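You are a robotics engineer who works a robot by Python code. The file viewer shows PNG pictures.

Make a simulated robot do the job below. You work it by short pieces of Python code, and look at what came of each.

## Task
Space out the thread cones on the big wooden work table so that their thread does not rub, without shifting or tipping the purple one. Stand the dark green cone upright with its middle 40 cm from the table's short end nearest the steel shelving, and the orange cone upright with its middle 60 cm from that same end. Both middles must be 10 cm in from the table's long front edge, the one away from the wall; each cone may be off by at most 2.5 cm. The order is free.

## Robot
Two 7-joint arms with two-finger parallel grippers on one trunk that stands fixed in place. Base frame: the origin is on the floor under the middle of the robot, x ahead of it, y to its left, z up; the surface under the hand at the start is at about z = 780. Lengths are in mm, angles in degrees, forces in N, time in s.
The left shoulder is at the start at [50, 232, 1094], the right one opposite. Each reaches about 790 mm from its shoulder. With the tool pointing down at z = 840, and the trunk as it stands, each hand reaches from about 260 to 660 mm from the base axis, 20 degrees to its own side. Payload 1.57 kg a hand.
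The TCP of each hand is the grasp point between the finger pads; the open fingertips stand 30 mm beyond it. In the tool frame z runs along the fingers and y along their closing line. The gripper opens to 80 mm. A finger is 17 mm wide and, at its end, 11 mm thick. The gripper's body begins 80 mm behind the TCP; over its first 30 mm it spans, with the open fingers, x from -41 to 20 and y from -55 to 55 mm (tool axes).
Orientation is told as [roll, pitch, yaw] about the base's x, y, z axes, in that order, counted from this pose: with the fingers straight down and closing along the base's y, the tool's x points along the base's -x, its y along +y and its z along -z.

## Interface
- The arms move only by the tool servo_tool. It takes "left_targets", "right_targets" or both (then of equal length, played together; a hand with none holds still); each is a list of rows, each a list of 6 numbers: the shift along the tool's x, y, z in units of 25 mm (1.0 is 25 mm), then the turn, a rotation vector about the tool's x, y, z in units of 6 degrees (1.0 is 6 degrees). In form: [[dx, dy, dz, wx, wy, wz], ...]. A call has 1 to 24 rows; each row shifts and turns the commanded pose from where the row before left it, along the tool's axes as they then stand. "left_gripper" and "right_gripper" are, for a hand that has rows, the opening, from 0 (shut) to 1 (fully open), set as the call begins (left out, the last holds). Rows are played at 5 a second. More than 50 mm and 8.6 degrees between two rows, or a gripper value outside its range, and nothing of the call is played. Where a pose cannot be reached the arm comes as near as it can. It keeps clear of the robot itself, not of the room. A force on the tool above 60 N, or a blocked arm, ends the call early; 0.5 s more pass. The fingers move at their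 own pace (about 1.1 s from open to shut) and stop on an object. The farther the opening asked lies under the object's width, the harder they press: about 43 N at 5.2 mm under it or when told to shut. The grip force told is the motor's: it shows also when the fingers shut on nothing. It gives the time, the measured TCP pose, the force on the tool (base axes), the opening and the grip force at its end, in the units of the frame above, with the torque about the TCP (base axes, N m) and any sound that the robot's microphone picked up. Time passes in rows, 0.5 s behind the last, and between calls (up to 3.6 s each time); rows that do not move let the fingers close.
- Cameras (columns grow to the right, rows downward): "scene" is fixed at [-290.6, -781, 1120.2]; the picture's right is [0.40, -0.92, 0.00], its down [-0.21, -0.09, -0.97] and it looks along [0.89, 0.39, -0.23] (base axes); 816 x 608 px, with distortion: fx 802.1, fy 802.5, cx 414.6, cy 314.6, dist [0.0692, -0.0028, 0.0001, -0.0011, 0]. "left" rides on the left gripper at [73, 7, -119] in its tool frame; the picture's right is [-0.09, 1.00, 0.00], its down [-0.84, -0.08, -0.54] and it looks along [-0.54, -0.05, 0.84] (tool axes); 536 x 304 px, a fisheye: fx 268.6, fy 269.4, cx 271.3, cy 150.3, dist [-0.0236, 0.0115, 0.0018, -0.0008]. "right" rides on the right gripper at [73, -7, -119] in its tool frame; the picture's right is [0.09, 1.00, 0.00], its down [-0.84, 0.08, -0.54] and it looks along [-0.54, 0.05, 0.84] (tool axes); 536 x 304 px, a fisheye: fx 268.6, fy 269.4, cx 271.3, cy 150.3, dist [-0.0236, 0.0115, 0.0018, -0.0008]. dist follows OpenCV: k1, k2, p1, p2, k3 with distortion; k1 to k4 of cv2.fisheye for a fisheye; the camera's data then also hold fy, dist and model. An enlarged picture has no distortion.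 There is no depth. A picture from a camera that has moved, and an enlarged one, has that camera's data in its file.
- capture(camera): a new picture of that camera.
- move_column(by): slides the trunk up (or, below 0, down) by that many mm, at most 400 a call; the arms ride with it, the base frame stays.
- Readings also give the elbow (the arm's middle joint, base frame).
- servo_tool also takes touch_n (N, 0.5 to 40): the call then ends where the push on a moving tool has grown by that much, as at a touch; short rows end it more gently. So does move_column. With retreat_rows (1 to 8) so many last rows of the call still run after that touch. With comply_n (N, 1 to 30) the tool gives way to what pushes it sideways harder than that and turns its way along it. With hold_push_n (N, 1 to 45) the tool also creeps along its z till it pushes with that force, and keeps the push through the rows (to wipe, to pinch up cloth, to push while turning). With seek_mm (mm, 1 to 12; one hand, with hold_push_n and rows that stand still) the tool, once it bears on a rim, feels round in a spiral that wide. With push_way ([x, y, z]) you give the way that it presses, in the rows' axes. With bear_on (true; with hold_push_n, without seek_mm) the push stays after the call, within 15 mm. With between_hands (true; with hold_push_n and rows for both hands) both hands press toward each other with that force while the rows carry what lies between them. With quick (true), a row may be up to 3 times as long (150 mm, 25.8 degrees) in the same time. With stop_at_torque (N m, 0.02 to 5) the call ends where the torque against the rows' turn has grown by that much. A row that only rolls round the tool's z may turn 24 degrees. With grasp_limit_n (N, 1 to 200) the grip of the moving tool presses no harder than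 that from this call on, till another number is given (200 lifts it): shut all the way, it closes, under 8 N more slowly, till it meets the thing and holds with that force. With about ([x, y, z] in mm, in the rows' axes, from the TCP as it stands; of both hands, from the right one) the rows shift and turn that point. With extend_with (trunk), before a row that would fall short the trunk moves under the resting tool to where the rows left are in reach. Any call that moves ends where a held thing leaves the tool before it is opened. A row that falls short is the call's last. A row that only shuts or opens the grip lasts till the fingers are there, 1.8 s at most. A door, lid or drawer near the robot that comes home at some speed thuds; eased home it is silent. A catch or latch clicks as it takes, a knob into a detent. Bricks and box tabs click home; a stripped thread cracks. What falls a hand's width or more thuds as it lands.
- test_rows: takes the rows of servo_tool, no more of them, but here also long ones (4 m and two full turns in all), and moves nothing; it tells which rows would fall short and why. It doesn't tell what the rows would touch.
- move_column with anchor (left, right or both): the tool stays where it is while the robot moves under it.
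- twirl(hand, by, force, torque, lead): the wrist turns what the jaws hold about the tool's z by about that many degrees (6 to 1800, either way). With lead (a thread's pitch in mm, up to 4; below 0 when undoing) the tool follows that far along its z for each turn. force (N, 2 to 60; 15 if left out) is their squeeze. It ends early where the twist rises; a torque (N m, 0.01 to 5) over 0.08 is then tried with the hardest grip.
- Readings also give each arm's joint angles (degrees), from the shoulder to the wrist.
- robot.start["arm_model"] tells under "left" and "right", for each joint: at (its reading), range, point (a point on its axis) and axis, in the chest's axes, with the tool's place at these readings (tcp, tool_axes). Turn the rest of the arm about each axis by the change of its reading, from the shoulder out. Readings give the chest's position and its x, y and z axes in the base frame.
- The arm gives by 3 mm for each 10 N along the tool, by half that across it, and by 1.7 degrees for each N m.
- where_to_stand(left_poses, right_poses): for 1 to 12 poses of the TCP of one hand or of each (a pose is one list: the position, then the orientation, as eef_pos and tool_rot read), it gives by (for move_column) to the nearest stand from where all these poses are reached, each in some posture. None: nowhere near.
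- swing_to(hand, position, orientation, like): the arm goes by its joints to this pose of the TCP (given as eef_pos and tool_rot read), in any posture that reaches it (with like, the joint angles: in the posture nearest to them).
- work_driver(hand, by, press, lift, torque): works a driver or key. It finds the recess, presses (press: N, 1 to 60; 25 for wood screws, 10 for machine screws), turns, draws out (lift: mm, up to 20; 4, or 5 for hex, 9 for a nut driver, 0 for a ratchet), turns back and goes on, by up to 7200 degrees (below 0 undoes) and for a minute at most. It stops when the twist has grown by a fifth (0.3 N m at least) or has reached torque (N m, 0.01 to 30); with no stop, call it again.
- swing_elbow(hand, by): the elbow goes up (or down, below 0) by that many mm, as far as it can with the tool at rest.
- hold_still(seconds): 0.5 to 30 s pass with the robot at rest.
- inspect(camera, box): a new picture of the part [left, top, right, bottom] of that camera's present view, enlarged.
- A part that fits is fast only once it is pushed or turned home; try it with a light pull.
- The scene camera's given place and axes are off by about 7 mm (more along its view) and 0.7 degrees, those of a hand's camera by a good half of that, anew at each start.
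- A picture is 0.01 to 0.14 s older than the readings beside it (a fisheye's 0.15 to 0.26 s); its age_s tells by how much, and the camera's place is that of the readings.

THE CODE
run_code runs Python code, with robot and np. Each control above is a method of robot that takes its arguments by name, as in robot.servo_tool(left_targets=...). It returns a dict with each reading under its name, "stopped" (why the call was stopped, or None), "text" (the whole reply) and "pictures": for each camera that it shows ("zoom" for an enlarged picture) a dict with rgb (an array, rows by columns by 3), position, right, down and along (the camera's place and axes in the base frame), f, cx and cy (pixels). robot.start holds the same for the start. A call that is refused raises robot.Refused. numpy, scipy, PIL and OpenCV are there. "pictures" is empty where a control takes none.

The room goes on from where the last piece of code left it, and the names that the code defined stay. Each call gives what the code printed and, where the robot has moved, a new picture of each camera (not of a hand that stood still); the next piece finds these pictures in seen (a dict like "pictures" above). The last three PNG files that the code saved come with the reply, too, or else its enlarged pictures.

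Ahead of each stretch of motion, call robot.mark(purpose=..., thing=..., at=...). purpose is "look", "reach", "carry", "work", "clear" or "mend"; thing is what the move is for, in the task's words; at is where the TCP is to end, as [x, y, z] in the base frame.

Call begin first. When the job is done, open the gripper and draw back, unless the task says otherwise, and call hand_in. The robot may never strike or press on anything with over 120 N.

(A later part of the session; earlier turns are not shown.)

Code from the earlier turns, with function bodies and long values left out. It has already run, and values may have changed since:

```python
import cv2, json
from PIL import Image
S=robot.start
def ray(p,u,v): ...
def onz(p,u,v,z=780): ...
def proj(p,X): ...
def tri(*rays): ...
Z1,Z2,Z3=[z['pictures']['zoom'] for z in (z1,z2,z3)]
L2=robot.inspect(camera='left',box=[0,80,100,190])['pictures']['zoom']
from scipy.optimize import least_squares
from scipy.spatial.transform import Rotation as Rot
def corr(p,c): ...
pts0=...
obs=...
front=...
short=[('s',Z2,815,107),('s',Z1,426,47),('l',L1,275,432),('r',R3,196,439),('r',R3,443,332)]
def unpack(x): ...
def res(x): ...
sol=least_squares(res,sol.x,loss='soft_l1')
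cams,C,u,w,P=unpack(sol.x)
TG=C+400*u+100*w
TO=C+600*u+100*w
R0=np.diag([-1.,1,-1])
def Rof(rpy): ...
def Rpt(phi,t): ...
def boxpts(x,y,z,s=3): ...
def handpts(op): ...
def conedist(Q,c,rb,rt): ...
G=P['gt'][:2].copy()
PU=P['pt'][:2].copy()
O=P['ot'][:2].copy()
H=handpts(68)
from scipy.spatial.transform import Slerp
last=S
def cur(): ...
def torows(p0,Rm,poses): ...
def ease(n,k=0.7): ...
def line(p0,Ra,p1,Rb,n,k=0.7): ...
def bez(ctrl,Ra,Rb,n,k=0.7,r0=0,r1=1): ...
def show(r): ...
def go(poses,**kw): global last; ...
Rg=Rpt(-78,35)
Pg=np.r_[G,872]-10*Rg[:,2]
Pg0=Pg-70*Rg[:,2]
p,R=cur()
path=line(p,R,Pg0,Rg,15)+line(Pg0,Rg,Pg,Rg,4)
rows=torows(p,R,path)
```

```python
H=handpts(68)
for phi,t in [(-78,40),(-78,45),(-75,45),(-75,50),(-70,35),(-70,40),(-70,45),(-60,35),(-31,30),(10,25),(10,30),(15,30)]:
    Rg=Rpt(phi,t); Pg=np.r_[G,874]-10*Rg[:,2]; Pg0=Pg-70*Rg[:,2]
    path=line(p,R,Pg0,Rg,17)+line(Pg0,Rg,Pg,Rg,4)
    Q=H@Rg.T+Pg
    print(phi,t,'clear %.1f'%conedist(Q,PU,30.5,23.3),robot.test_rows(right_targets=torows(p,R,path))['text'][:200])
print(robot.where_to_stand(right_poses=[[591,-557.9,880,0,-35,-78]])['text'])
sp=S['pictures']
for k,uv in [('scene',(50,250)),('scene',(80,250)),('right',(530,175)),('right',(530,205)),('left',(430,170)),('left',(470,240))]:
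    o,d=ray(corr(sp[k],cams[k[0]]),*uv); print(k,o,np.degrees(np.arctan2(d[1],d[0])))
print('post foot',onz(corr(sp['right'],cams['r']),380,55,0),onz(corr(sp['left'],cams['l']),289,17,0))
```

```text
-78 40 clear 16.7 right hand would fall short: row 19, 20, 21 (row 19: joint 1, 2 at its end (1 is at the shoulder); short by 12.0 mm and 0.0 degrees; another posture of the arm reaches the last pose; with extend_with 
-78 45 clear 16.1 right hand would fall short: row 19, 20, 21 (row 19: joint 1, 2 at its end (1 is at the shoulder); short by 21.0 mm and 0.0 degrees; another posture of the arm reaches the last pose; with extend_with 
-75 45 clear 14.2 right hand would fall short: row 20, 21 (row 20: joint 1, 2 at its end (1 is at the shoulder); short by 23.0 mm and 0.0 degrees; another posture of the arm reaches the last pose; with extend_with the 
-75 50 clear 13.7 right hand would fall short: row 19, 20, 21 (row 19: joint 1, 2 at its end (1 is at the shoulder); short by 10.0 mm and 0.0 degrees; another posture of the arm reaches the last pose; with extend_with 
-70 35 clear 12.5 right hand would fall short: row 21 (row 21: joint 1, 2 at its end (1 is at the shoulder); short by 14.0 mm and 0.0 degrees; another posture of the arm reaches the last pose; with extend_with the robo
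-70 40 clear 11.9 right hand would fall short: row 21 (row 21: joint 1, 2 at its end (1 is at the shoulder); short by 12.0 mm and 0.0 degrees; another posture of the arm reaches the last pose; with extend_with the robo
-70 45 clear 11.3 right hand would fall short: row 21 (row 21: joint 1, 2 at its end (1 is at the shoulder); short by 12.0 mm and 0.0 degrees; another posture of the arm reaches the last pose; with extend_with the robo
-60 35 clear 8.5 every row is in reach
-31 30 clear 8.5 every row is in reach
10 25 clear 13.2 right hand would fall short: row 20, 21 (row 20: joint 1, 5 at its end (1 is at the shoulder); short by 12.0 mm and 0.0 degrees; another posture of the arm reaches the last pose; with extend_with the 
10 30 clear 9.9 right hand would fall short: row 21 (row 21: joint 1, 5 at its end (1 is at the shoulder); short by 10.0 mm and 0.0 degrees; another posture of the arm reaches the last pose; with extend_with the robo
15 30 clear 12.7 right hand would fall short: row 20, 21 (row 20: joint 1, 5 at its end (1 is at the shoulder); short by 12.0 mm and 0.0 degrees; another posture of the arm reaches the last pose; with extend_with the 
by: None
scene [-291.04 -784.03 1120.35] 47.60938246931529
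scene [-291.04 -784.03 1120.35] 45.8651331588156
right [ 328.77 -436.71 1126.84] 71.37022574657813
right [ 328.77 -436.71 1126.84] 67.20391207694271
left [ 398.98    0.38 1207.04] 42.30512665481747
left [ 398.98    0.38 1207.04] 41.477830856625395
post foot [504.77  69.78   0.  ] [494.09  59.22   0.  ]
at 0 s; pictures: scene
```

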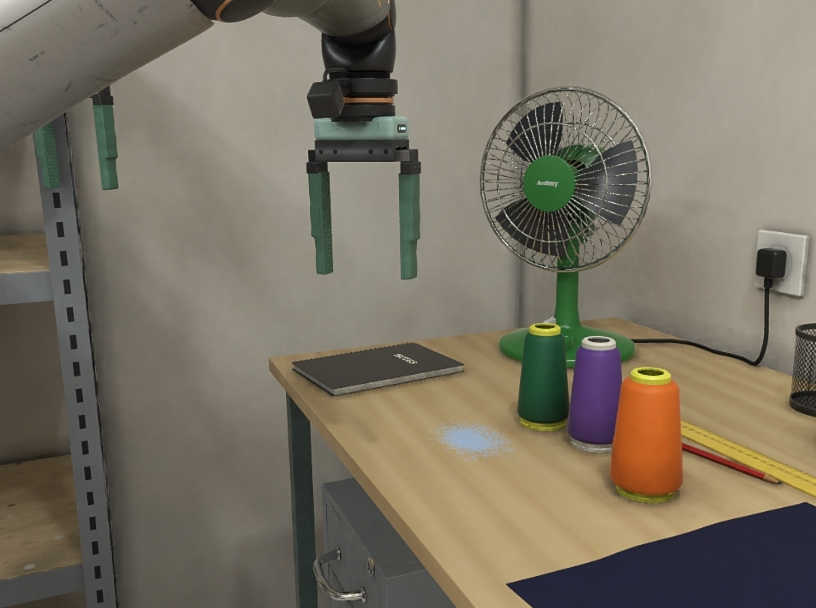

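```python
AM=S['arm_model']['right']; chest=np.array(S['chest position'])
def fk(q,full=False):
    Rm=np.eye(3);t=np.zeros(3);pts=[]
    for i in range(7):
        a=np.array(AM['axis'][i]);a/=np.linalg.norm(a);pt=np.array(AM['point'][i])
        pts.append(Rm@pt+t+chest)
        Ri=Rot.from_rotvec(a*np.radians(q[i]-AM['at'][i])).as_matrix()
        t=t+Rm@(pt-Ri@pt);Rm=Rm@Ri
    out=(Rm@np.array(AM['tcp'])+t+chest,Rm@np.array(AM['tool_axes']).T)
    return out+(np.array(pts),) if full else out
lo,hi=np.array(AM['range']).T
def ik(p,R,q0,wt=0.002):
    def f(q):
        a,b=fk(q);return np.r_[a-p,200*Rot.from_matrix(b@R.T).as_rotvec(),wt*(q-q0)]
    s=least_squares(f,np.clip(q0,lo+1,hi-1),bounds=(lo,hi));return s.x,np.linalg.norm(s.fun[:6])
q0=np.array(S['right_joint angles'])
np.set_printoptions(precision=1,suppress=True,linewidth=160)
print(fk(q0)[0])
for phi,t in [(-78,35),(-60,35),(-31,30),(-31,35)]:
    Rg=Rpt(phi,t); Pg=np.r_[G,873]-10*Rg[:,2]
    print(phi,t,ik(Pg,Rg,q0))
Rg=Rpt(-77,38); Pg=np.r_[G,873]-10*Rg[:,2]
rng=np.random.default_rng(0);sols=[]
for i in range(60):
    q,e=ik(Pg,Rg,rng.uniform(lo,hi))
    if e<.5: sols.append(q)
for q in sorted(sols,key=lambda q:q[2]): print(q,fk(q,1)[2][3])
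for phi,t in [(-77,38),(-75,40),(-70,35)]:
    Rg=Rpt(phi,t); Pg=np.r_[G,873]-10*Rg[:,2]
    print(robot.where_to_stand(right_poses=[[*map(float,Pg),0,-t,phi]])['text'])
```

```text
[ 398.1 -433.1 1013.6]
-78 35 (array([-66. , 147. ,  14.9,  54.4, 108.4, -51.6,  90.9]), np.float64(19.496682943921506))
-60 35 (array([-66. , 142.8,  18.5,  56.1, 104.5, -45.5,  75.7]), np.float64(0.00017675356632648845))
-31 30 (array([-63.9, 131.5,  25.9,  57.6, 114.5, -39. ,  31.6]), np.float64(0.00010752482874077136))
-31 35 (array([-60.8, 130.1,  22.6,  64.4, 104.1, -32.5,  42.3]), np.float64(0.00014880540218813431))
[ 104.1   34.6 -147.    44.2   94.5  -61.5   89.5] [ 294.6 -390.1 1138.7]
[ 104.1   34.6 -147.    44.2   94.5  -61.5   89.5] [ 294.6 -390.1 1138.7]
[ 102.1   36.9 -138.8   44.2  -92.4   64.4  -90.5] [ 290.8 -397.9 1130.5]
[ 100.3   38.3 -132.8   44.2   82.7  -66.4   89.3] [ 288.3 -402.6 1124.1]
[  97.1   40.2 -122.9   44.2 -104.8   69.6  -91.3] [ 284.8 -409.  1112.8]
[  97.1   40.2 -122.7   44.2   75.   -69.7   88.7] [ 284.7 -409.1 1112.6]
[  96.8   40.4 -121.8   44.2   74.3  -69.9   88.6] [ 284.4 -409.5 1111.6]
[  96.2   40.6 -120.2   44.2 -106.8   70.4  -91.6] [ 283.9 -410.4 1109.7]
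[  93.2   41.7 -112.    44.2   67.2  -72.8   87.5] [ 281.7 -413.9 1099.9]
[  92.8   41.9 -110.9   44.2   66.4  -73.2   87.4] [ 281.4 -414.3 1098.6]
[  88.3   42.8  -99.2   44.2 -121.8   76.3  -94.4] [ 278.9 -417.1 1084.3]
[ 82.9  42.9 -85.6  44.2  48.9 -79.6  83.2] [ 277.2 -417.6 1067.6]
[  76.2   41.8  -68.4   44.2 -143.2   83.1 -100.7] [ 276.6 -414.1 1046.4]
[ 72.4  40.3 -57.8  44.2  29.1 -85.   76.5] [ 277.2 -409.3 1033.4]
[  68.6   38.   -45.7   44.2 -160.2   86.6 -107.1] [ 278.9 -401.5 1019.2]
[  67.2   36.8  -41.    44.2 -164.    87.1 -108.7] [ 279.9 -397.7 1013.9]
[ 65.7  35.3 -35.2  44.2  11.1 -87.6  69.4] [ 281.4 -392.3 1007.6]
[ 63.   31.  -21.6  44.2  -0.7 -88.   64.4] [ 286.1 -377.2  994.5]
[ 61.4  25.7  -7.1  44.2 -14.1 -87.3  58.8] [ 292.9 -357.3  984.4]
[ 61.2  23.   -0.   44.2 -20.9 -86.4  56.1] [ 296.8 -346.6  981.4]
[ 61.3  21.8   2.9  44.2 -23.8 -86.   54.9] [ 298.6 -341.9  980.6]
[ 61.5  19.8   7.8  44.2 -28.6 -85.1  53.1] [ 301.5 -334.1  979.9]
[ 61.6  19.    9.8  44.2 -30.6 -84.6  52.4] [ 302.8 -330.8  979.8]
[ 61.8  18.1  12.1  44.2 -32.8 -84.1  51.5] [ 304.3 -327.1  979.9]
[  62.3   16.2   16.9   44.2  142.5   82.9 -130.1] [ 307.3 -319.4  980.6]
[  63.9   12.3   26.9   44.2  132.6   80.1 -133.3] [ 313.9 -303.5  984.6]
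[  67.9    6.8   43.4   44.2  116.4   74.3 -137.4] [ 324.3 -280.1  998.2]
[ 68.7   5.9  46.2  44.2 -66.4 -73.2  42.1] [ 326.  -276.5 1001.4]
[  70.     4.7   50.6   44.2  109.4   71.4 -138.7] [ 328.4 -271.5 1006.5]
[ 76.9   0.8  70.2  44.2 -89.9 -63.4  39.9] [ 337.6 -254.8 1034.3]
[  81.4   -0.3   81.9   44.2 -101.8  -58.7   40.4] [ 341.2 -250.  1053.2]
[  87.    -0.4   95.8   44.2 -116.9  -53.3   42.7] [ 343.6 -249.6 1076.7]
[ 100.2    5.5  132.3   44.2 -164.   -43.7   58.1] [ 339.  -274.7 1132.5]
[ 102.4    7.8  140.1   44.2    4.5   43.1 -117.2] [ 336.  -284.6 1141.7]
[ 104.1   10.1  147.    44.2   -5.8   43.1 -112.9] [ 332.9 -294.2 1148.4]
[ 104.1   10.1  147.    44.2   -5.8   43.1 -112.9] [ 332.9 -294.2 1148.4]
[ 104.1   10.1  147.    44.2   -5.8   43.1 -112.9] [ 332.9 -294.2 1148.4]
by: 0.0
by: 0.0
by: 0.0
at 0 s; pictures: scene
```

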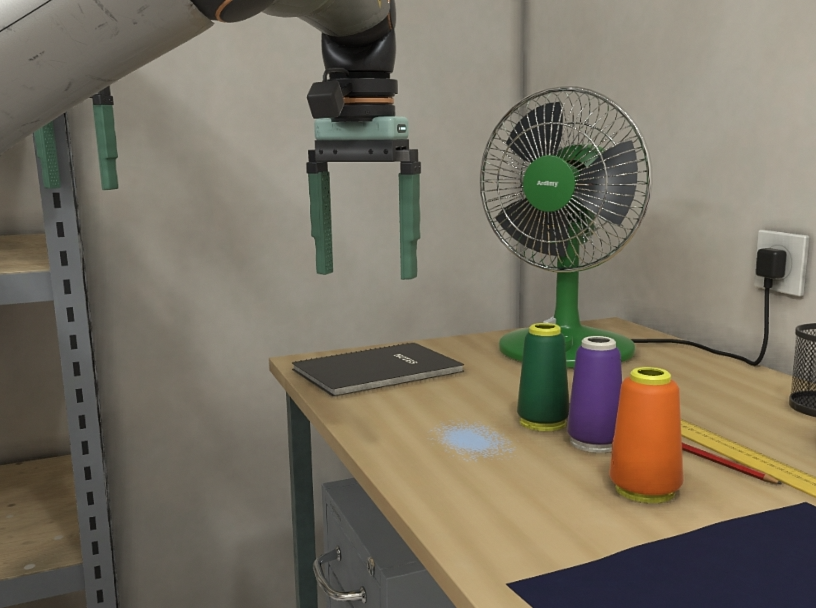

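```python
Rg=Rpt(-31,35); Pg=np.r_[G,874]-12*Rg[:,2]; Pg0=Pg-65*Rg[:,2]
p,R=cur()
path=line(p,R,Pg0,Rg,10)
print(robot.test_rows(right_targets=torows(p,R,path+line(Pg0,Rg,Pg,Rg,4)))['text'])
print(min(conedist(handpts(80)@r.T+q,c,33,25) for q,r in path for c in (G,PU,O)))
robot.mark(purpose='reach',thing='dark green cone',at=[float(a) for a in Pg])
go(path,right_gripper=0.85); print(Pg0)
```

```text
every row is in reach
24.89278951188017
{'stopped': None, 'clock': 2.5, 'right_eef_pos': [556.1, -538.8, 936.8], 'right_tool_rot': [0.2, -34.8, -30.8], 'right_ft_force': [1.2, 0.0, 0.2], 'right_wrist_torque': [0.0, 0.03, 0.01], 'right_gripper_width': 68.0, 'right_grip_force': 0.0, 'right_joint angles': [-44.0, 124.1, 20.2, 79.5, 93.1, -41.7, 49.6], 'right_elbow': [180.9, -473.2, 1205.2], "right joints allow a turn about the tool's z of": [120.0, -220.0], 'chest position': [-0.6, 0.3, 1094.4]}
[ 554.4 -540.7  937.1]
at 3 s; pictures: scene, right
```

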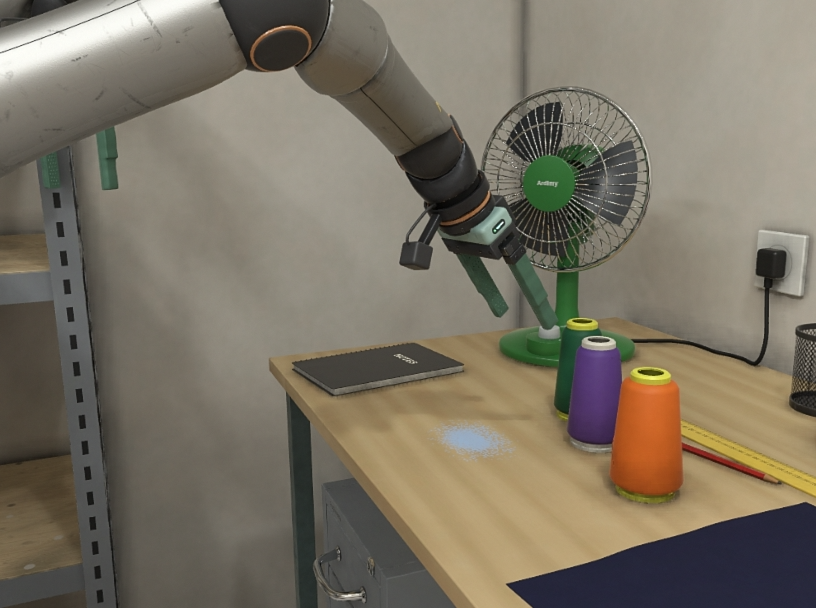

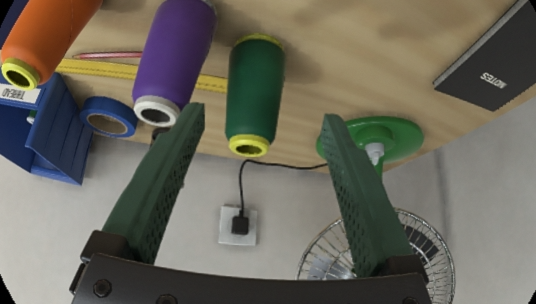

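```python
print(last['text'])
Z4=robot.inspect(camera='scene',box=[490,300,730,520])['pictures']['zoom']
R4=robot.inspect(camera='right',box=[120,0,320,190])['pictures']['zoom']
L4=robot.inspect(camera='left',box=[0,90,100,200])['pictures']['zoom']
```

```text
clock: 2.5
left_eef_pos: [475.1, -6.7, 1085.3]
left_tool_rot: [0.0, 0.1, 0.2]
left_ft_force: [0.0, -0.4, 0.3]
left_wrist_torque: [-0.04, 0.0, 0.01]
left_gripper_width: 80.0
left_grip_force: 0.1
left_joint angles: [104.3, -0.7, -68.8, 57.7, 91.5, -115.2, 61.6]
left_elbow: [332.4, 208.2, 1171.8]
right_eef_pos: [556.1, -538.8, 936.8]
right_tool_rot: [0.2, -34.8, -30.8]
right_ft_force: [1.2, 0.0, 0.2]
right_wrist_torque: [0.0, 0.03, 0.01]
right_gripper_width: 68.0
right_grip_force: 0.0
right_joint angles: [-44.0, 124.1, 20.2, 79.5, 93.1, -41.7, 49.6]
right_elbow: [180.9, -473.2, 1205.2]
right joints allow a turn about the tool's z of: [120.0, -220.0]
trunk travel left (down, up): [-263.0, 180.0]
chest position: [-0.6, 0.3, 1094.4]
chest axes: [[1.0, 0.0, 0.0001], [0.0, 1.0, 0.0001], [-0.0001, -0.0001, 1.0]]
at 3 s; pictures: 038_zoom.png, 039_zoom.png, 040_zoom.png
```

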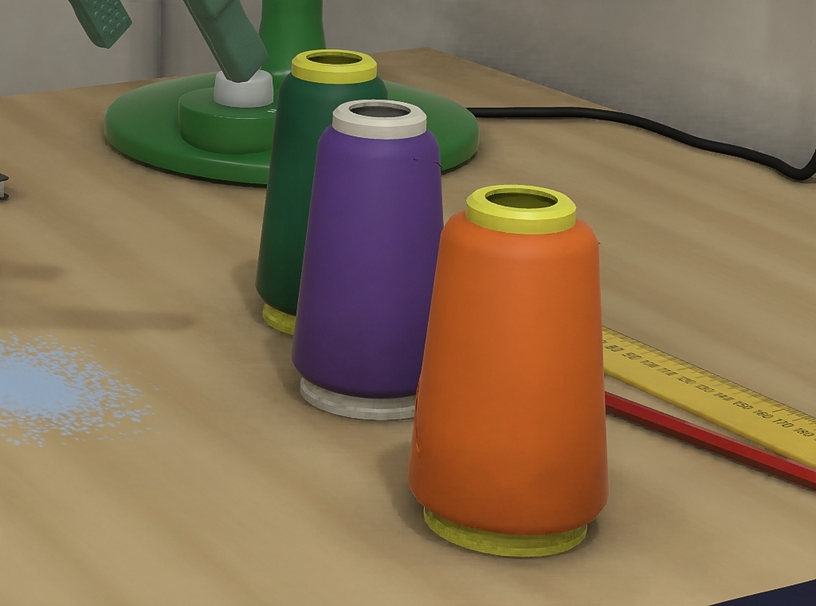

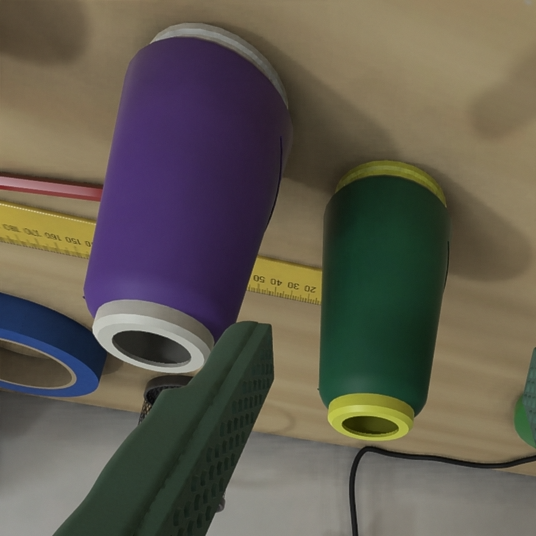

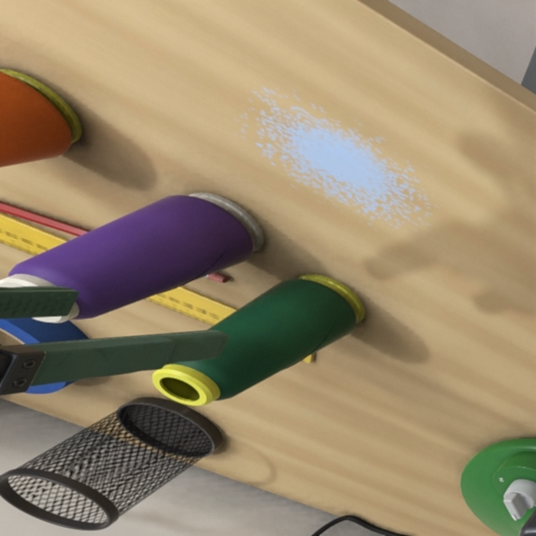

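```python
RF=seen['right']
R5=robot.inspect(camera='right',box=[180,80,360,180])['pictures']['zoom']
R6=robot.inspect(camera='right',box=[0,20,100,110])['pictures']['zoom']
R7=robot.inspect(camera='right',box=[410,50,536,170])['pictures']['zoom']
print(tri(ray(corr(Z4,cams['s']),334,57),ray(corr(R4,cams['r']),370,425),ray(corr(L4,cams['l']),180,388)))
print(tri(ray(corr(Z4,cams['s']),380,109),ray(corr(R4,cams['r']),152,349)))
print(onz(corr(Z4,cams['s']),334,57,900.2))
```

```text
(array([ 631.8, -598. ,  899.5]), [0.8033193157871533, 1.754566991859389, 1.0949540934759558])
(array([ 553.6, -632.6,  898.6]), [0.7804361423583883, 0.7804361423583033])
[ 630.9 -598.9  900.2]
at 3 s; pictures: 041_zoom.png, 042_zoom.png, 043_zoom.png
```

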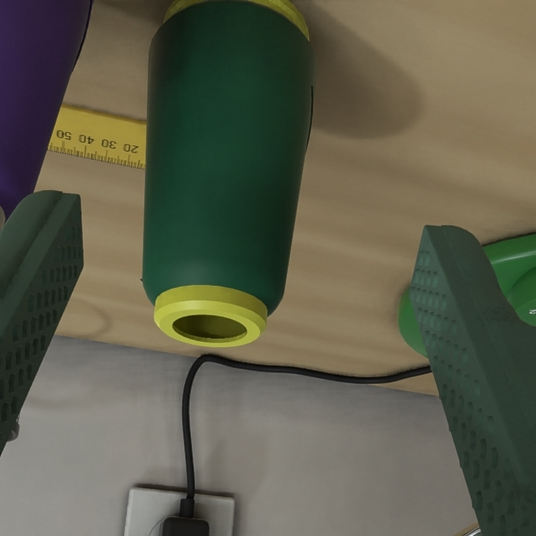

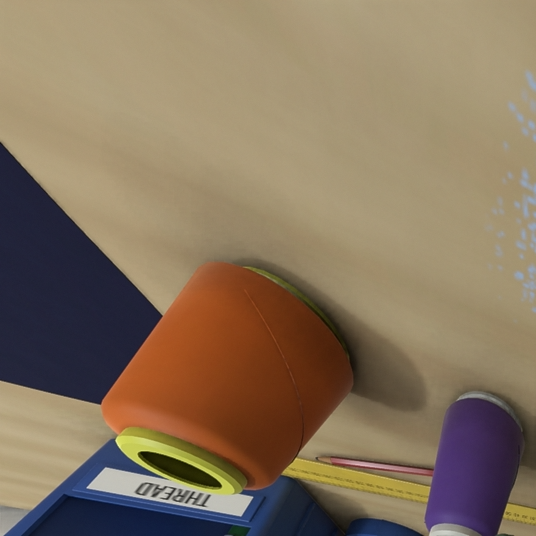

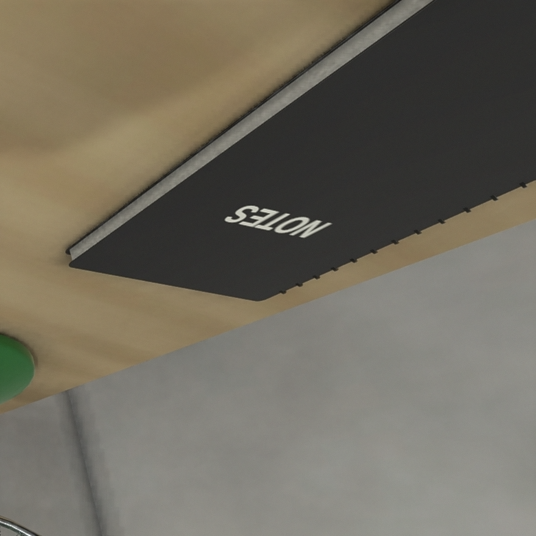

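```python
pts0['g2']=[631,-598,900];names=list(pts0)
obs+=[('g2','s',Z4,334,57),('g2','r',R5,210,328),('g2','l',L4,180,388),('pt','r',R4,152,349),('ot','r',R6,181,470),('nB','r',R7,69,266),('nC','r',R7,260,301)]
short+=[('r',R7,0,413),('r',R7,535,219)]
front=[f for f in front if f[1] is not L2]+[('l',L4,360,0),('l',L4,535,112)]
p,R=cur()
kn2=[(p+R@[8.5,-34,30],80,194),(p+R@[-8.5,-34,30],83,267),(p+R@[8.5,34,30],424,226),(p+R@[-8.5,34,30],410,297)]
def res2(x):
    r=list(res(x))
    for X,a,b in kn2: r+=list((proj(corr(R5,x[6:12]),X)-[a,b])/(R5['f']*np.array([.005,.012])))
    return np.array(r)
sol=least_squares(res2,np.r_[sol.x,pts0['g2']],loss='soft_l1'); cams,C,u,w,P=unpack(sol.x)
print(cams,C,sol.x[21],{k:P[k] for k in('g2','pt','ot')},sol.fun)
TG=C+400*u+100*w;TO=C+600*u+100*w;print(TG,TO)
G=P['g2'][:2].copy();PU=P['pt'][:2].copy();O=P['ot'][:2].copy()
q1=np.array(last['right_joint angles'])
for t in (35,40,45,50,55,60):
  for phi in (-31,-40,-50,-60):
    Rg=Rpt(phi,t); Pg=np.r_[G,874]-12*Rg[:,2]
    q,e=ik(Pg,Rg,q1)
    print(t,phi,'wrist %.0f'%np.linalg.norm(Pg-210*Rg[:,2]-[50,-232,1094]),'purple %.1f'%conedist(H@Rg.T+Pg,PU,30.5,23.3),q,round(e,1))
```

```text
{'s': array([ 2.8,  0.7, -1.1,  0.4,  0.1,  1. ]), 'r': array([ 3.2, -0.5,  8.8, -0.1,  0.4, -0.1]), 'l': array([ 2.5,  1.7, -4.8,  0. , -0.2, -0.1])} [728.2 -92.9 779.4] 45.09054119318468 {'g2': array([ 635.8, -597.5,  898.8]), 'pt': array([ 555.5, -632.4,  898.6]), 'ot': array([ 453.9, -698.6,  898.2])} [ 0.7  0.2 -0.2  0.9  0.2  2.5  1.3 -0.2  2.5 -0.4  1.4 -0.4  1.   0.7 -1.4  0.1 -0.9 -0.4 -0.1  0.2 -0.7  0.1 -0.5  0.4 -0.   0.5 -0.  -0.6  0.1 -0.2  0.2
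 -0.6 -0.1  0.1  0.3  0.2  1.5 -0.7 -0.5  0.2  0.1  1.7  0.8  0.   0.4 -0.8 -0.1  0.5  0.  -2.6 -0.   0.   0.1  0.1 -0.  -0.1 -0.2  0.3  0.1 -0.1  0.  -0.2
  0.3  0.2 -0.2 -0.9 -0.1  0.1 -0.3  0.2 -0.4  0.2  0.3  0.2 -0.1  0.6 -0.3 -0.5 -0.1 -0.1  0.2  0.2  0.2 -0.9  0.2 -0.4 -0.1  2.5  2.2 -1.8 -0.4  0.1 -0.9
  0.2  0.1 -0.2 -0.1 -0.4 -0.8  1.9 -0.8  0.7 -0.2 -0.1  2.  -0.3  2.  -0.1 -0.2 -0.6 -0.8 -0.5]
[ 516.6 -446.7  779.4] [ 375.4 -588.4  779.4]
35 -31 wrist 564 purple 10.8 [-66.  144.2   0.   48.6 157.8 -25.2  10. ] 17.1
35 -40 wrist 566 purple 10.8 [-66.  146.2   0.   49.3 146.1 -26.5  29.7] 19.5
35 -50 wrist 572 purple 11.1 [-66.  147.    2.4  49.9 132.8 -30.2  49.6] 25.3
35 -60 wrist 582 purple 13.6 [-66.  147.    5.9  50.4 122.6 -35.2  65.3] 34.0
40 -31 wrist 550 purple 8.1 [-66.  143.9   0.   51.1 153.  -19.1  14.6] 9.5
40 -40 wrist 552 purple 9.5 [-66.  146.2   0.   52.  136.2 -21.5  39.4] 12.5
40 -50 wrist 559 purple 10.8 [-66.  147.    3.1  52.7 120.5 -27.1  61. ] 19.5
40 -60 wrist 571 purple 13.6 [-66.  147.    6.8  53.  111.3 -33.7  75.4] 29.7
45 -31 wrist 537 purple 5.6 [-66.  143.6   0.   54.2 141.8 -12.4  25.4] 3.6
45 -40 wrist 539 purple 8.3 [-66.  146.3   0.   55.1 118.7 -16.9  56.7] 7.3
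45 -50 wrist 547 purple 10.6 [-66.  147.    3.6  55.7 104.9 -25.   75.9] 15.4
45 -60 wrist 560 purple 13.5 [-66.  147.    7.4  55.9  98.9 -33.   86.7] 27.2
50 -31 wrist 526 purple 3.7 [-66.  142.    2.1  57.7  99.8  -7.8  65.1] 0.0
50 -40 wrist 528 purple 6.9 [-66.  146.2   0.   58.6  89.8 -14.5  85.4] 4.3
50 -50 wrist 537 purple 10.4 [-66.  147.    3.8  59.   87.  -24.6  93.3] 13.5
50 -60 wrist 552 purple 13.5 [-66.  147.    7.8  59.   86.4 -33.5  98.4] 26.4
55 -31 wrist 517 purple 3.3 [-66.  138.7   6.7  61.8  45.3 -11.4 114.1] 0.0
55 -40 wrist 519 purple 5.8 [-66.  146.    0.   62.3  58.6 -16.4 116.3] 4.0
55 -50 wrist 529 purple 10.2 [-66.  147.    3.7  62.4  69.7 -26.1 110.4] 13.8
55 -60 wrist 545 purple 13.5 [-66.  147.    7.8  62.   74.7 -34.9 109.5] 27.5
60 -31 wrist 510 purple 1.4 [-66.  141.9   0.   65.2  12.1 -16.  153.4] 1.1
60 -40 wrist 513 purple 5.1 [-66.  145.6   0.   65.9  38.1 -21.4 136.2] 6.3
60 -50 wrist 523 purple 10.0 [-66.  147.    3.4  65.6  55.4 -29.2 124.4] 16.4
60 -60 wrist 540 purple 13.4 [-66.  147.    7.6  64.9  64.4 -37.2 119.2] 30.4
at 3 s; pictures: none, as the robot has not moved
```

```python
ch0=chest.copy()
for dz in (-40,-60,-80,-100):
  chest=ch0+[0,0,dz]
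  for t,phi in ((37,-35),(40,-40),(43,-45),(45,-50)):
    Rg=Rpt(phi,t); Pg=np.r_[G,875]-12*Rg[:,2]
    q,e=ik(Pg,Rg,q1)
    print(dz,t,phi,'purple %.1f'%conedist(H@Rg.T+Pg,PU,30.5,23.3),q,round(e,1))
chest=ch0
LF=robot.capture(camera='left')['pictures']['left']
Image.fromarray(LF['rgb']).resize((1072,608),Image.LANCZOS).save('lf.png')
Image.fromarray(sp['right']['rgb']).resize((1072,608),Image.LANCZOS).save('rf0.png')
Z5=robot.inspect(camera='scene',box=[0,180,160,330])['pictures']['zoom']
Image.fromarray(Z5['rgb']).save('z5.png')
o,d=ray(corr(sp['scene'],cams['s']),45,272); s=(559-o[0]-o[1])/(d[0]+d[1]); zb=(o+s*d)[2];print('board',o+s*d)
for uv in ((500,20),(522,112),(352,80),(430,5),(468,238)): print(uv,onz(LF,*uv,zb))
```

```text
-40 37 -35 purple 10.2 [-66.  146.3   0.   41.8 156.2 -32.5  15.3] 1.7
-40 40 -40 purple 9.9 [-66.  142.1  13.7  45.3 125.4 -33.3  38. ] 0.0
-40 43 -45 purple 9.5 [-66.  141.7  16.9  48.4 109.3 -34.1  55.1] 0.0
-40 45 -50 purple 10.7 [-66.  146.4   9.4  48.7 110.8 -33.2  64.6] 0.0
-60 37 -35 purple 10.2 [-66.  140.   19.6  40.1 130.8 -39.8  23.4] 0.0
-60 40 -40 purple 9.9 [-66.  137.3  27.9  45.3 109.9 -40.1  40.8] 0.0
-60 43 -45 purple 9.5 [-65.4 138.1  26.8  48.6 100.3 -39.9  54.8] 0.0
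-60 45 -50 purple 10.7 [-65.6 140.6  24.1  48.9  96.7 -40.9  64.8] 0.0
-80 37 -35 purple 10.2 [-66.  137.1  30.9  39.4 118.9 -45.2  25.4] 0.0
-80 40 -40 purple 9.9 [-64.8 136.2  32.   44.8 106.8 -43.7  39.8] 0.0
-80 43 -45 purple 9.5 [-63.3 138.   27.3  48.3 101.1 -42.   52.8] 0.0
-80 45 -50 purple 10.7 [-63.4 140.5  24.6  48.8  97.6 -42.9  62.6] 0.0
-100 37 -35 purple 10.2 [-65.8 136.   37.7  38.2 113.1 -49.4  25.3] 0.0
-100 40 -40 purple 9.9 [-63.  136.5  32.5  43.9 107.4 -46.1  38.1] 0.0
-100 43 -45 purple 9.5 [-61.4 138.2  27.9  47.6 102.  -44.3  50.7] 0.0
-100 45 -50 purple 10.7 [-61.5 140.5  25.1  48.2  98.6 -45.   60.2] 0.0
board [482.4  76.6 946. ]
(500, 20) [407.7 274.6 946. ]
(522, 112) [533.4 366.7 946. ]
(352, 80) [489.4  75.5 946. ]
(430, 5) [405.7 163.5 946. ]
(468, 238) [818.3 370.4 946. ]
at 3 s; pictures: lf.png, rf0.png, z5.png
```

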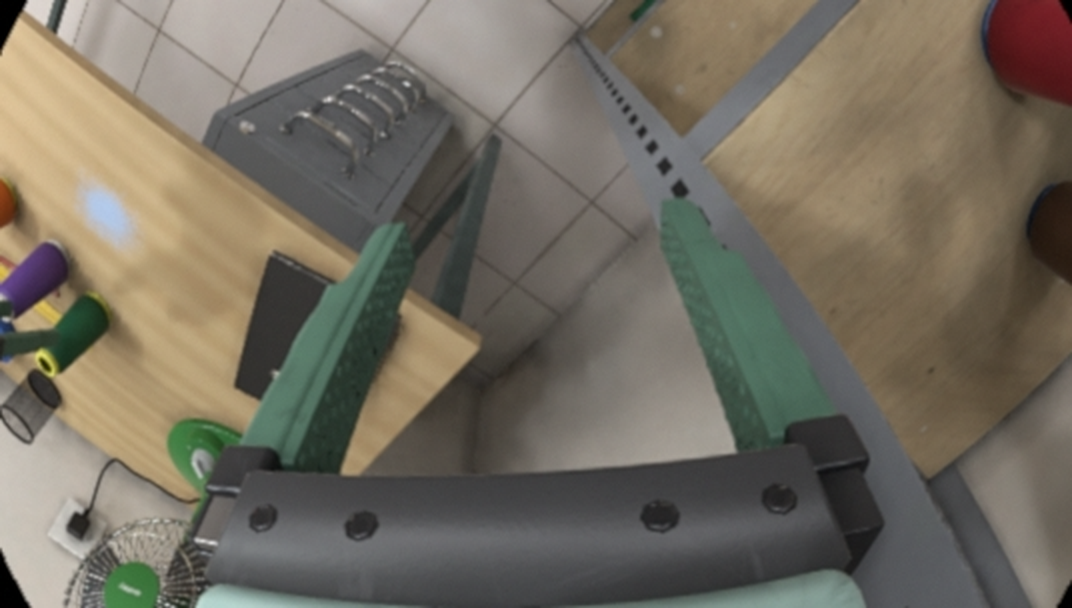

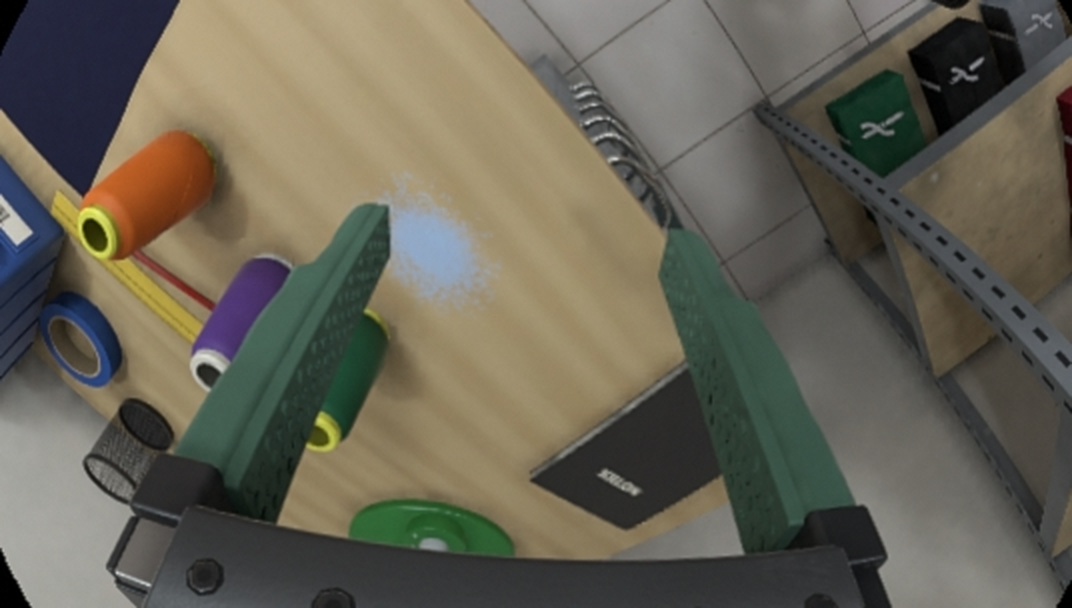

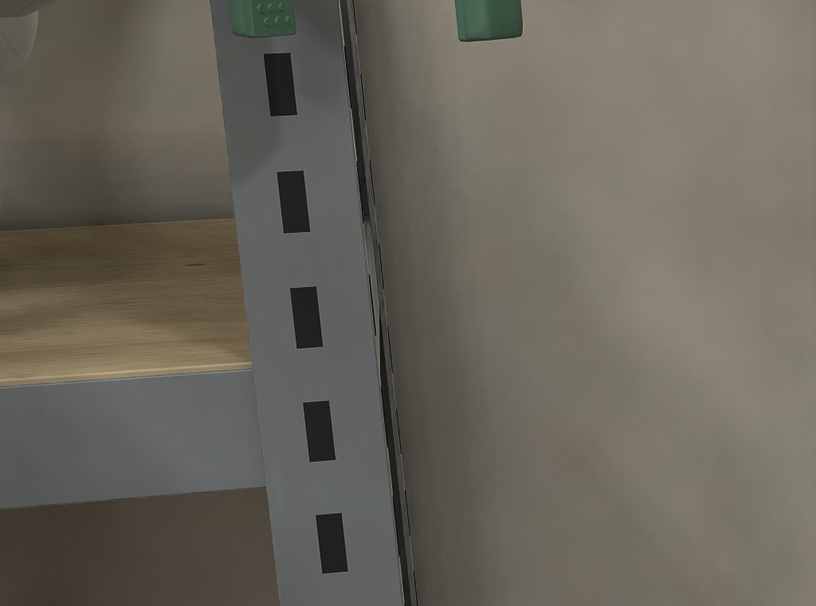

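```python
G=np.array([634.,-598.]);PU=np.array([554.,-632.7])
Rg=Rpt(-47,43); Pg=np.r_[G,874]-11*Rg[:,2]
robot.mark(purpose='reach',thing='dark green cone',at=[float(a) for a in Pg])
last=robot.move_column(by=-70,anchor='right'); print(last['text'])
p,R=cur()
path=bez([p,Pg-50*Rg[:,2],Pg],R,Rg,9,r1=0.7)
print(robot.test_rows(right_targets=torows(p,R,path))['text'])
for q,r in path: print(q,'%.1f %.1f'%(conedist(H@r.T+q,PU,30.5,23.3),conedist(H@r.T+q,G,30.1,22.9)))
```

```text
clock: 4.5
left_eef_pos: [472.6, -7.4, 1016.1]
left_tool_rot: [0.0, 0.1, 0.2]
left_ft_force: [-0.7, -0.3, 0.9]
left_wrist_torque: [0.01, 0.02, 0.0]
left_gripper_width: 80.0
left_grip_force: 0.2
left_joint angles: [104.3, -0.8, -68.6, 57.6, 91.3, -115.3, 61.5]
left_elbow: [331.1, 209.7, 1103.6]
right_eef_pos: [555.8, -538.7, 936.8]
right_tool_rot: [0.2, -34.8, -31.2]
right_ft_force: [-1.3, 0.5, -0.7]
right_wrist_torque: [0.02, 0.01, 0.0]
right_gripper_width: 68.0
right_grip_force: 0.0
right_joint angles: [-36.5, 125.4, 21.7, 77.1, 98.9, -50.6, 43.2]
right_elbow: [170.9, -470.6, 1154.9]
trunk travel left (down, up): [-193.0, 250.0]
chest position: [0.1, -0.2, 1023.9]
chest axes: [[1.0, 0.0, 0.0], [0.0, 1.0, 0.0], [0.0, 0.0, 1.0]]
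every row is in reach
[ 560.9 -541.7  934.9] 26.4 56.2
[ 569.3 -546.8  931.3] 21.4 47.7
[ 579.9 -553.5  926.1] 16.7 37.5
[ 591.4 -561.2  919.3] 12.2 27.7
[ 602.6 -569.3  911.2] 11.1 16.4
[ 612.5 -577.2  902.3] 12.5 9.8
[ 620.4 -584.1  893.7] 9.7 9.4
[ 625.9 -589.4  886.5] 9.4 9.0
[ 628.9 -592.5  882. ] 9.4 9.1
at 4 s; pictures: scene, left
```

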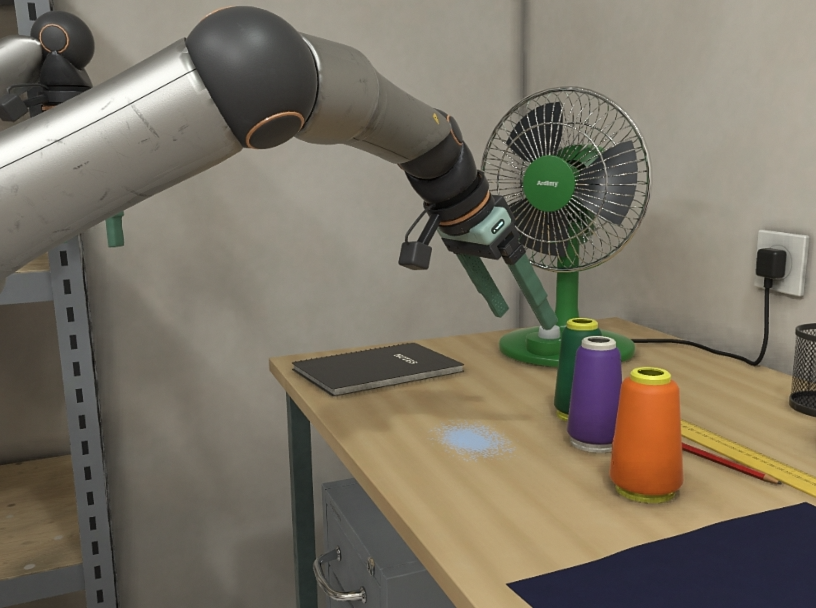

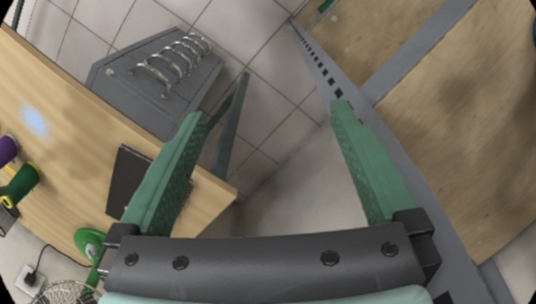

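```python
Pg0=Pg-40*Rg[:,2]
path=bez([p,Pg-70*Rg[:,2],Pg0],R,Rg,5,r1=0.9)
for q,r in path: print(q,'%.1f %.1f'%(conedist(H@r.T+q,PU,30.5,23.3),conedist(H@r.T+q,G,30.1,22.9)))
go(path); print(Pg0)
def overlay(pic,cam,cones,name,zt=899):
    im=np.ascontiguousarray(pic['rgb']).copy(); pc=corr(pic,cams[cam])
    for c in cones:
        for a in np.arange(0,360,15):
            for rr,z in ((16,zt),):
                uv=proj(pc,[c[0]+rr*np.cos(np.radians(a)),c[1]+rr*np.sin(np.radians(a)),z])
                cv2.circle(im,tuple(int(round(v)) for v in uv),1,(255,0,0),-1)
    Image.fromarray(im).save(name)
R8=robot.inspect(camera='right',box=[110,30,370,230])['pictures']['zoom']
overlay(R8,'r',[G,PU],'r8.png')
```

```text
[ 564.3 -542.7  935.8] 26.3 53.6
[ 578.7 -550.2  932.7] 21.1 40.6
[ 594.  -559.4  926.4] 18.2 27.2
[ 605.3 -567.8  917.7] 14.5 19.2
[ 610.3 -572.6  911.3] 14.5 14.6
{'stopped': None, 'clock': 6.0, 'right_eef_pos': [609.7, -573.2, 910.9], 'right_tool_rot': [-0.3, -42.9, -46.7], 'right_ft_force': [-0.2, -0.2, 1.1], 'right_wrist_torque': [0.05, -0.03, 0.01], 'right_gripper_width': 68.0, 'right_grip_force': 0.0, 'right_joint angles': [-53.8, 137.3, 21.7, 60.6, 95.0, -44.5, 63.4], 'right_elbow': [238.9, -424.3, 1141.4], "right joints allow a turn about the tool's z of": [110.0, -230.0], 'chest position': [0.0, -0.2, 1023.9]}
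[ 610.3 -572.6  911.3]
at 6 s; pictures: scene, right, r8.png
```

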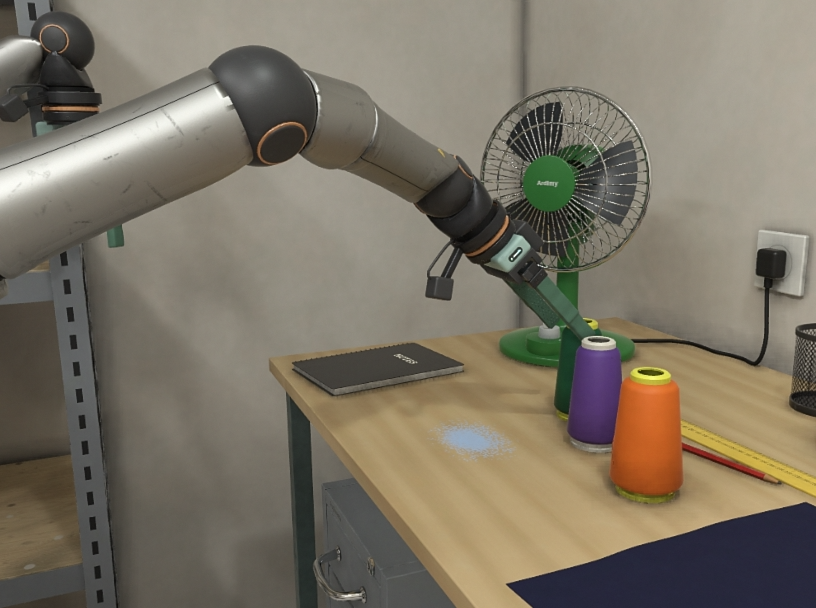

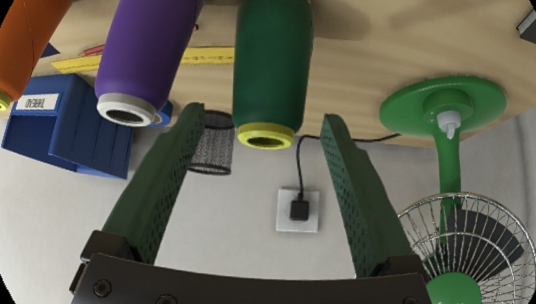

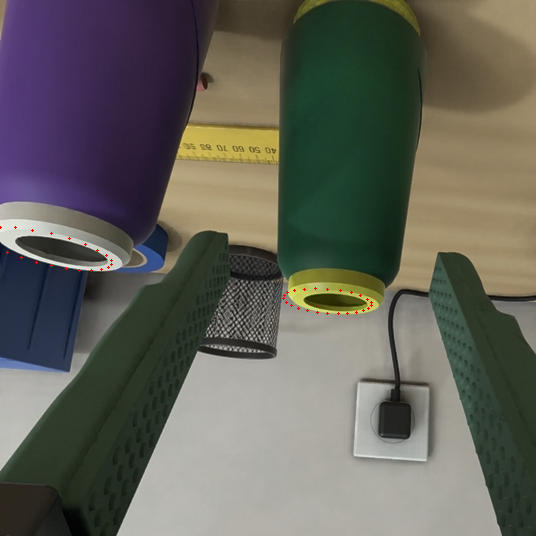

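```python
G=G+1.4*Rg[:2,1]; Pg=np.r_[G,873]-10*Rg[:,2]
p,R=cur()
go(line(p,R,Pg,Rg,4)); print(Pg)
p,R=cur(); err=Rg.T@(p-Pg); print(err)
if last['stopped'] is None and abs(err[1])<3 and np.linalg.norm(err)<6:
    last=robot.servo_tool(right_targets=[[0]*6],right_gripper=0,grasp_limit_n=22); show(last)
Z6=robot.inspect(camera='scene',box=[490,300,730,520])['pictures']['zoom']
```

```text
{'stopped': None, 'clock': 7.2, 'right_eef_pos': [630.5, -592.5, 880.3], 'right_tool_rot': [0.3, -43.0, -47.1], 'right_ft_force': [-0.5, 0.2, -0.7], 'right_wrist_torque': [0.01, -0.02, 0.01], 'right_gripper_width': 68.0, 'right_grip_force': 0.0, 'right_joint angles': [-64.9, 138.8, 26.7, 48.0, 100.2, -41.6, 56.5], 'right_elbow': [264.0, -420.5, 1103.8], "right joints allow a turn about the tool's z of": [120.0, -230.0], 'chest position': [0.2, -0.2, 1023.9]}
[ 630.4 -592.1  880.3]
[-0.3 -0.2  0.3]
{'stopped': None, 'clock': 8.3, 'right_eef_pos': [630.5, -592.4, 880.7], 'right_tool_rot': [0.0, -43.4, -46.8], 'right_ft_force': [-0.6, 0.0, 0.2], 'right_mean force': [-0.01, -0.06, 0.26], 'right_wrist_torque': [0.0, -0.04, -0.02], 'right_gripper_width': 46.3, 'right_grip_force': 12.6, 'right_joint angles': [-64.7, 138.9, 26.2, 48.5, 99.6, -41.3, 57.3], 'right_elbow': [264.8, -420.4, 1104.7], "right joints allow a turn about the tool's z of": [120.0, -230.0], 'chest position': [0.1, -0.2, 1023.9]}
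at 8 s; pictures: scene, right, 054_zoom.png
```

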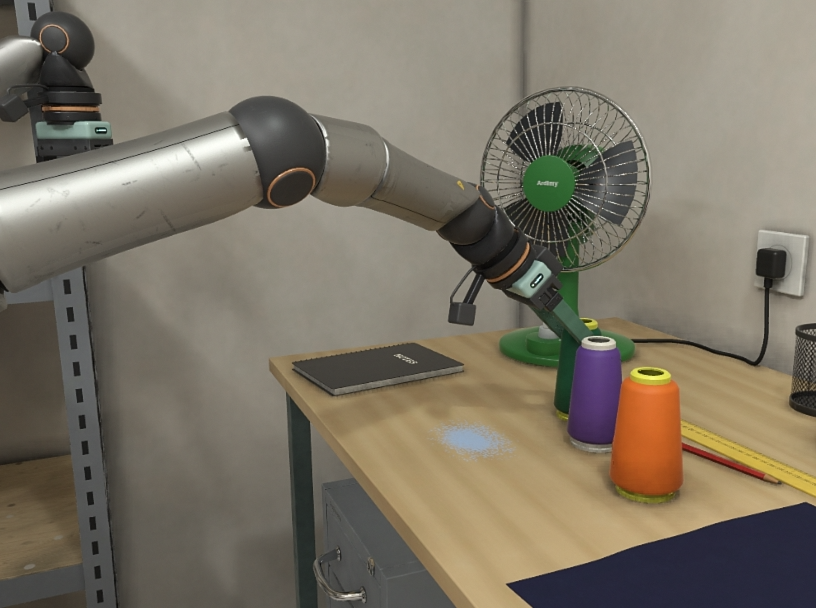

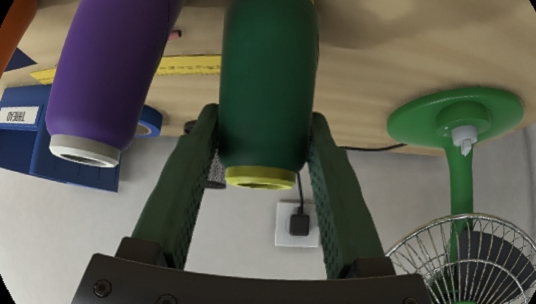

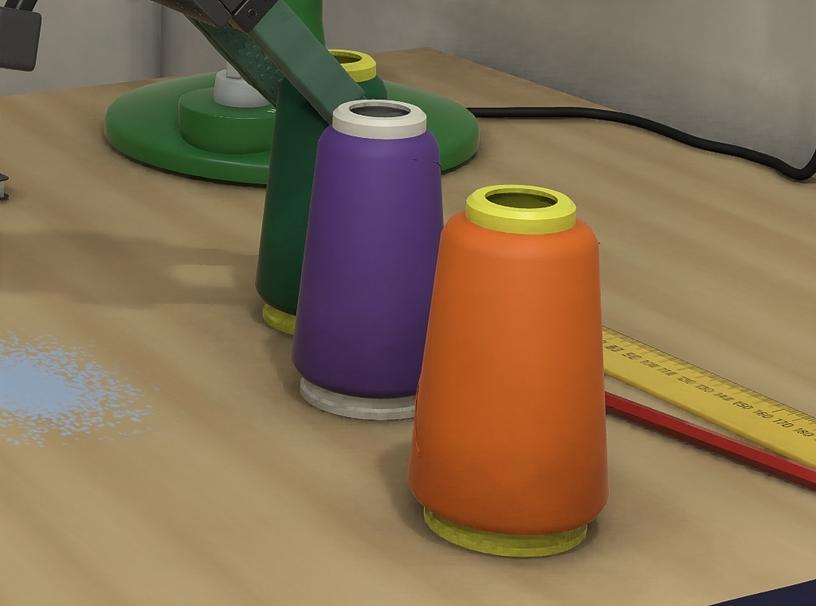

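```python
TG=np.array([515.,-448.]);TO=np.array([374.,-589.7])
p,R=cur(); Pgr=p.copy(); Rh=R.copy()
Pp=Pgr+np.r_[TG-G,0]
path=bez([p,p+[-2,4,40],(p+Pp)/2+[10,8,55],Pp+[0,0,45],Pp+[0,0,10]],R,Rh,13,k=0.85)
tr=robot.test_rows(right_targets=torows(p,R,path+[(Pp,Rh)]))['text'];print(tr)
print([round(float(np.linalg.norm(q[:2]+G-Pgr[:2]-PU)-61),1) for q,r in path])
if 'every row' in tr:
    robot.mark(purpose='carry',thing='dark green cone',at=[float(a) for a in Pp])
    go(path); print(Pp)
    Z7=robot.inspect(camera='scene',box=[320,290,540,455])['pictures']['zoom']
```

```text
every row is in reach
[27.4, 26.9, 26.7, 29.1, 35.7, 47.0, 61.8, 78.5, 95.2, 110.2, 121.5, 127.0, 127.8]
{'stopped': None, 'clock': 11.3, 'right_eef_pos': [511.0, -441.8, 891.5], 'right_tool_rot': [0.0, -43.4, -46.8], 'right_ft_force': [0.9, -0.1, -1.2], 'right_wrist_torque': [0.01, 0.01, 0.01], 'right_gripper_width': 46.1, 'right_grip_force': 20.4, 'right_joint angles': [-35.9, 132.2, 19.2, 106.8, 68.2, -59.8, 103.1], 'right_elbow': [185.8, -445.7, 1174.9], "right joints allow a turn about the tool's z of": [70.0, -280.0], 'chest position': [0.2, -0.3, 1024.1]}
[ 510.5 -443.4  880.7]
at 11 s; pictures: scene, right, 058_zoom.png
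```

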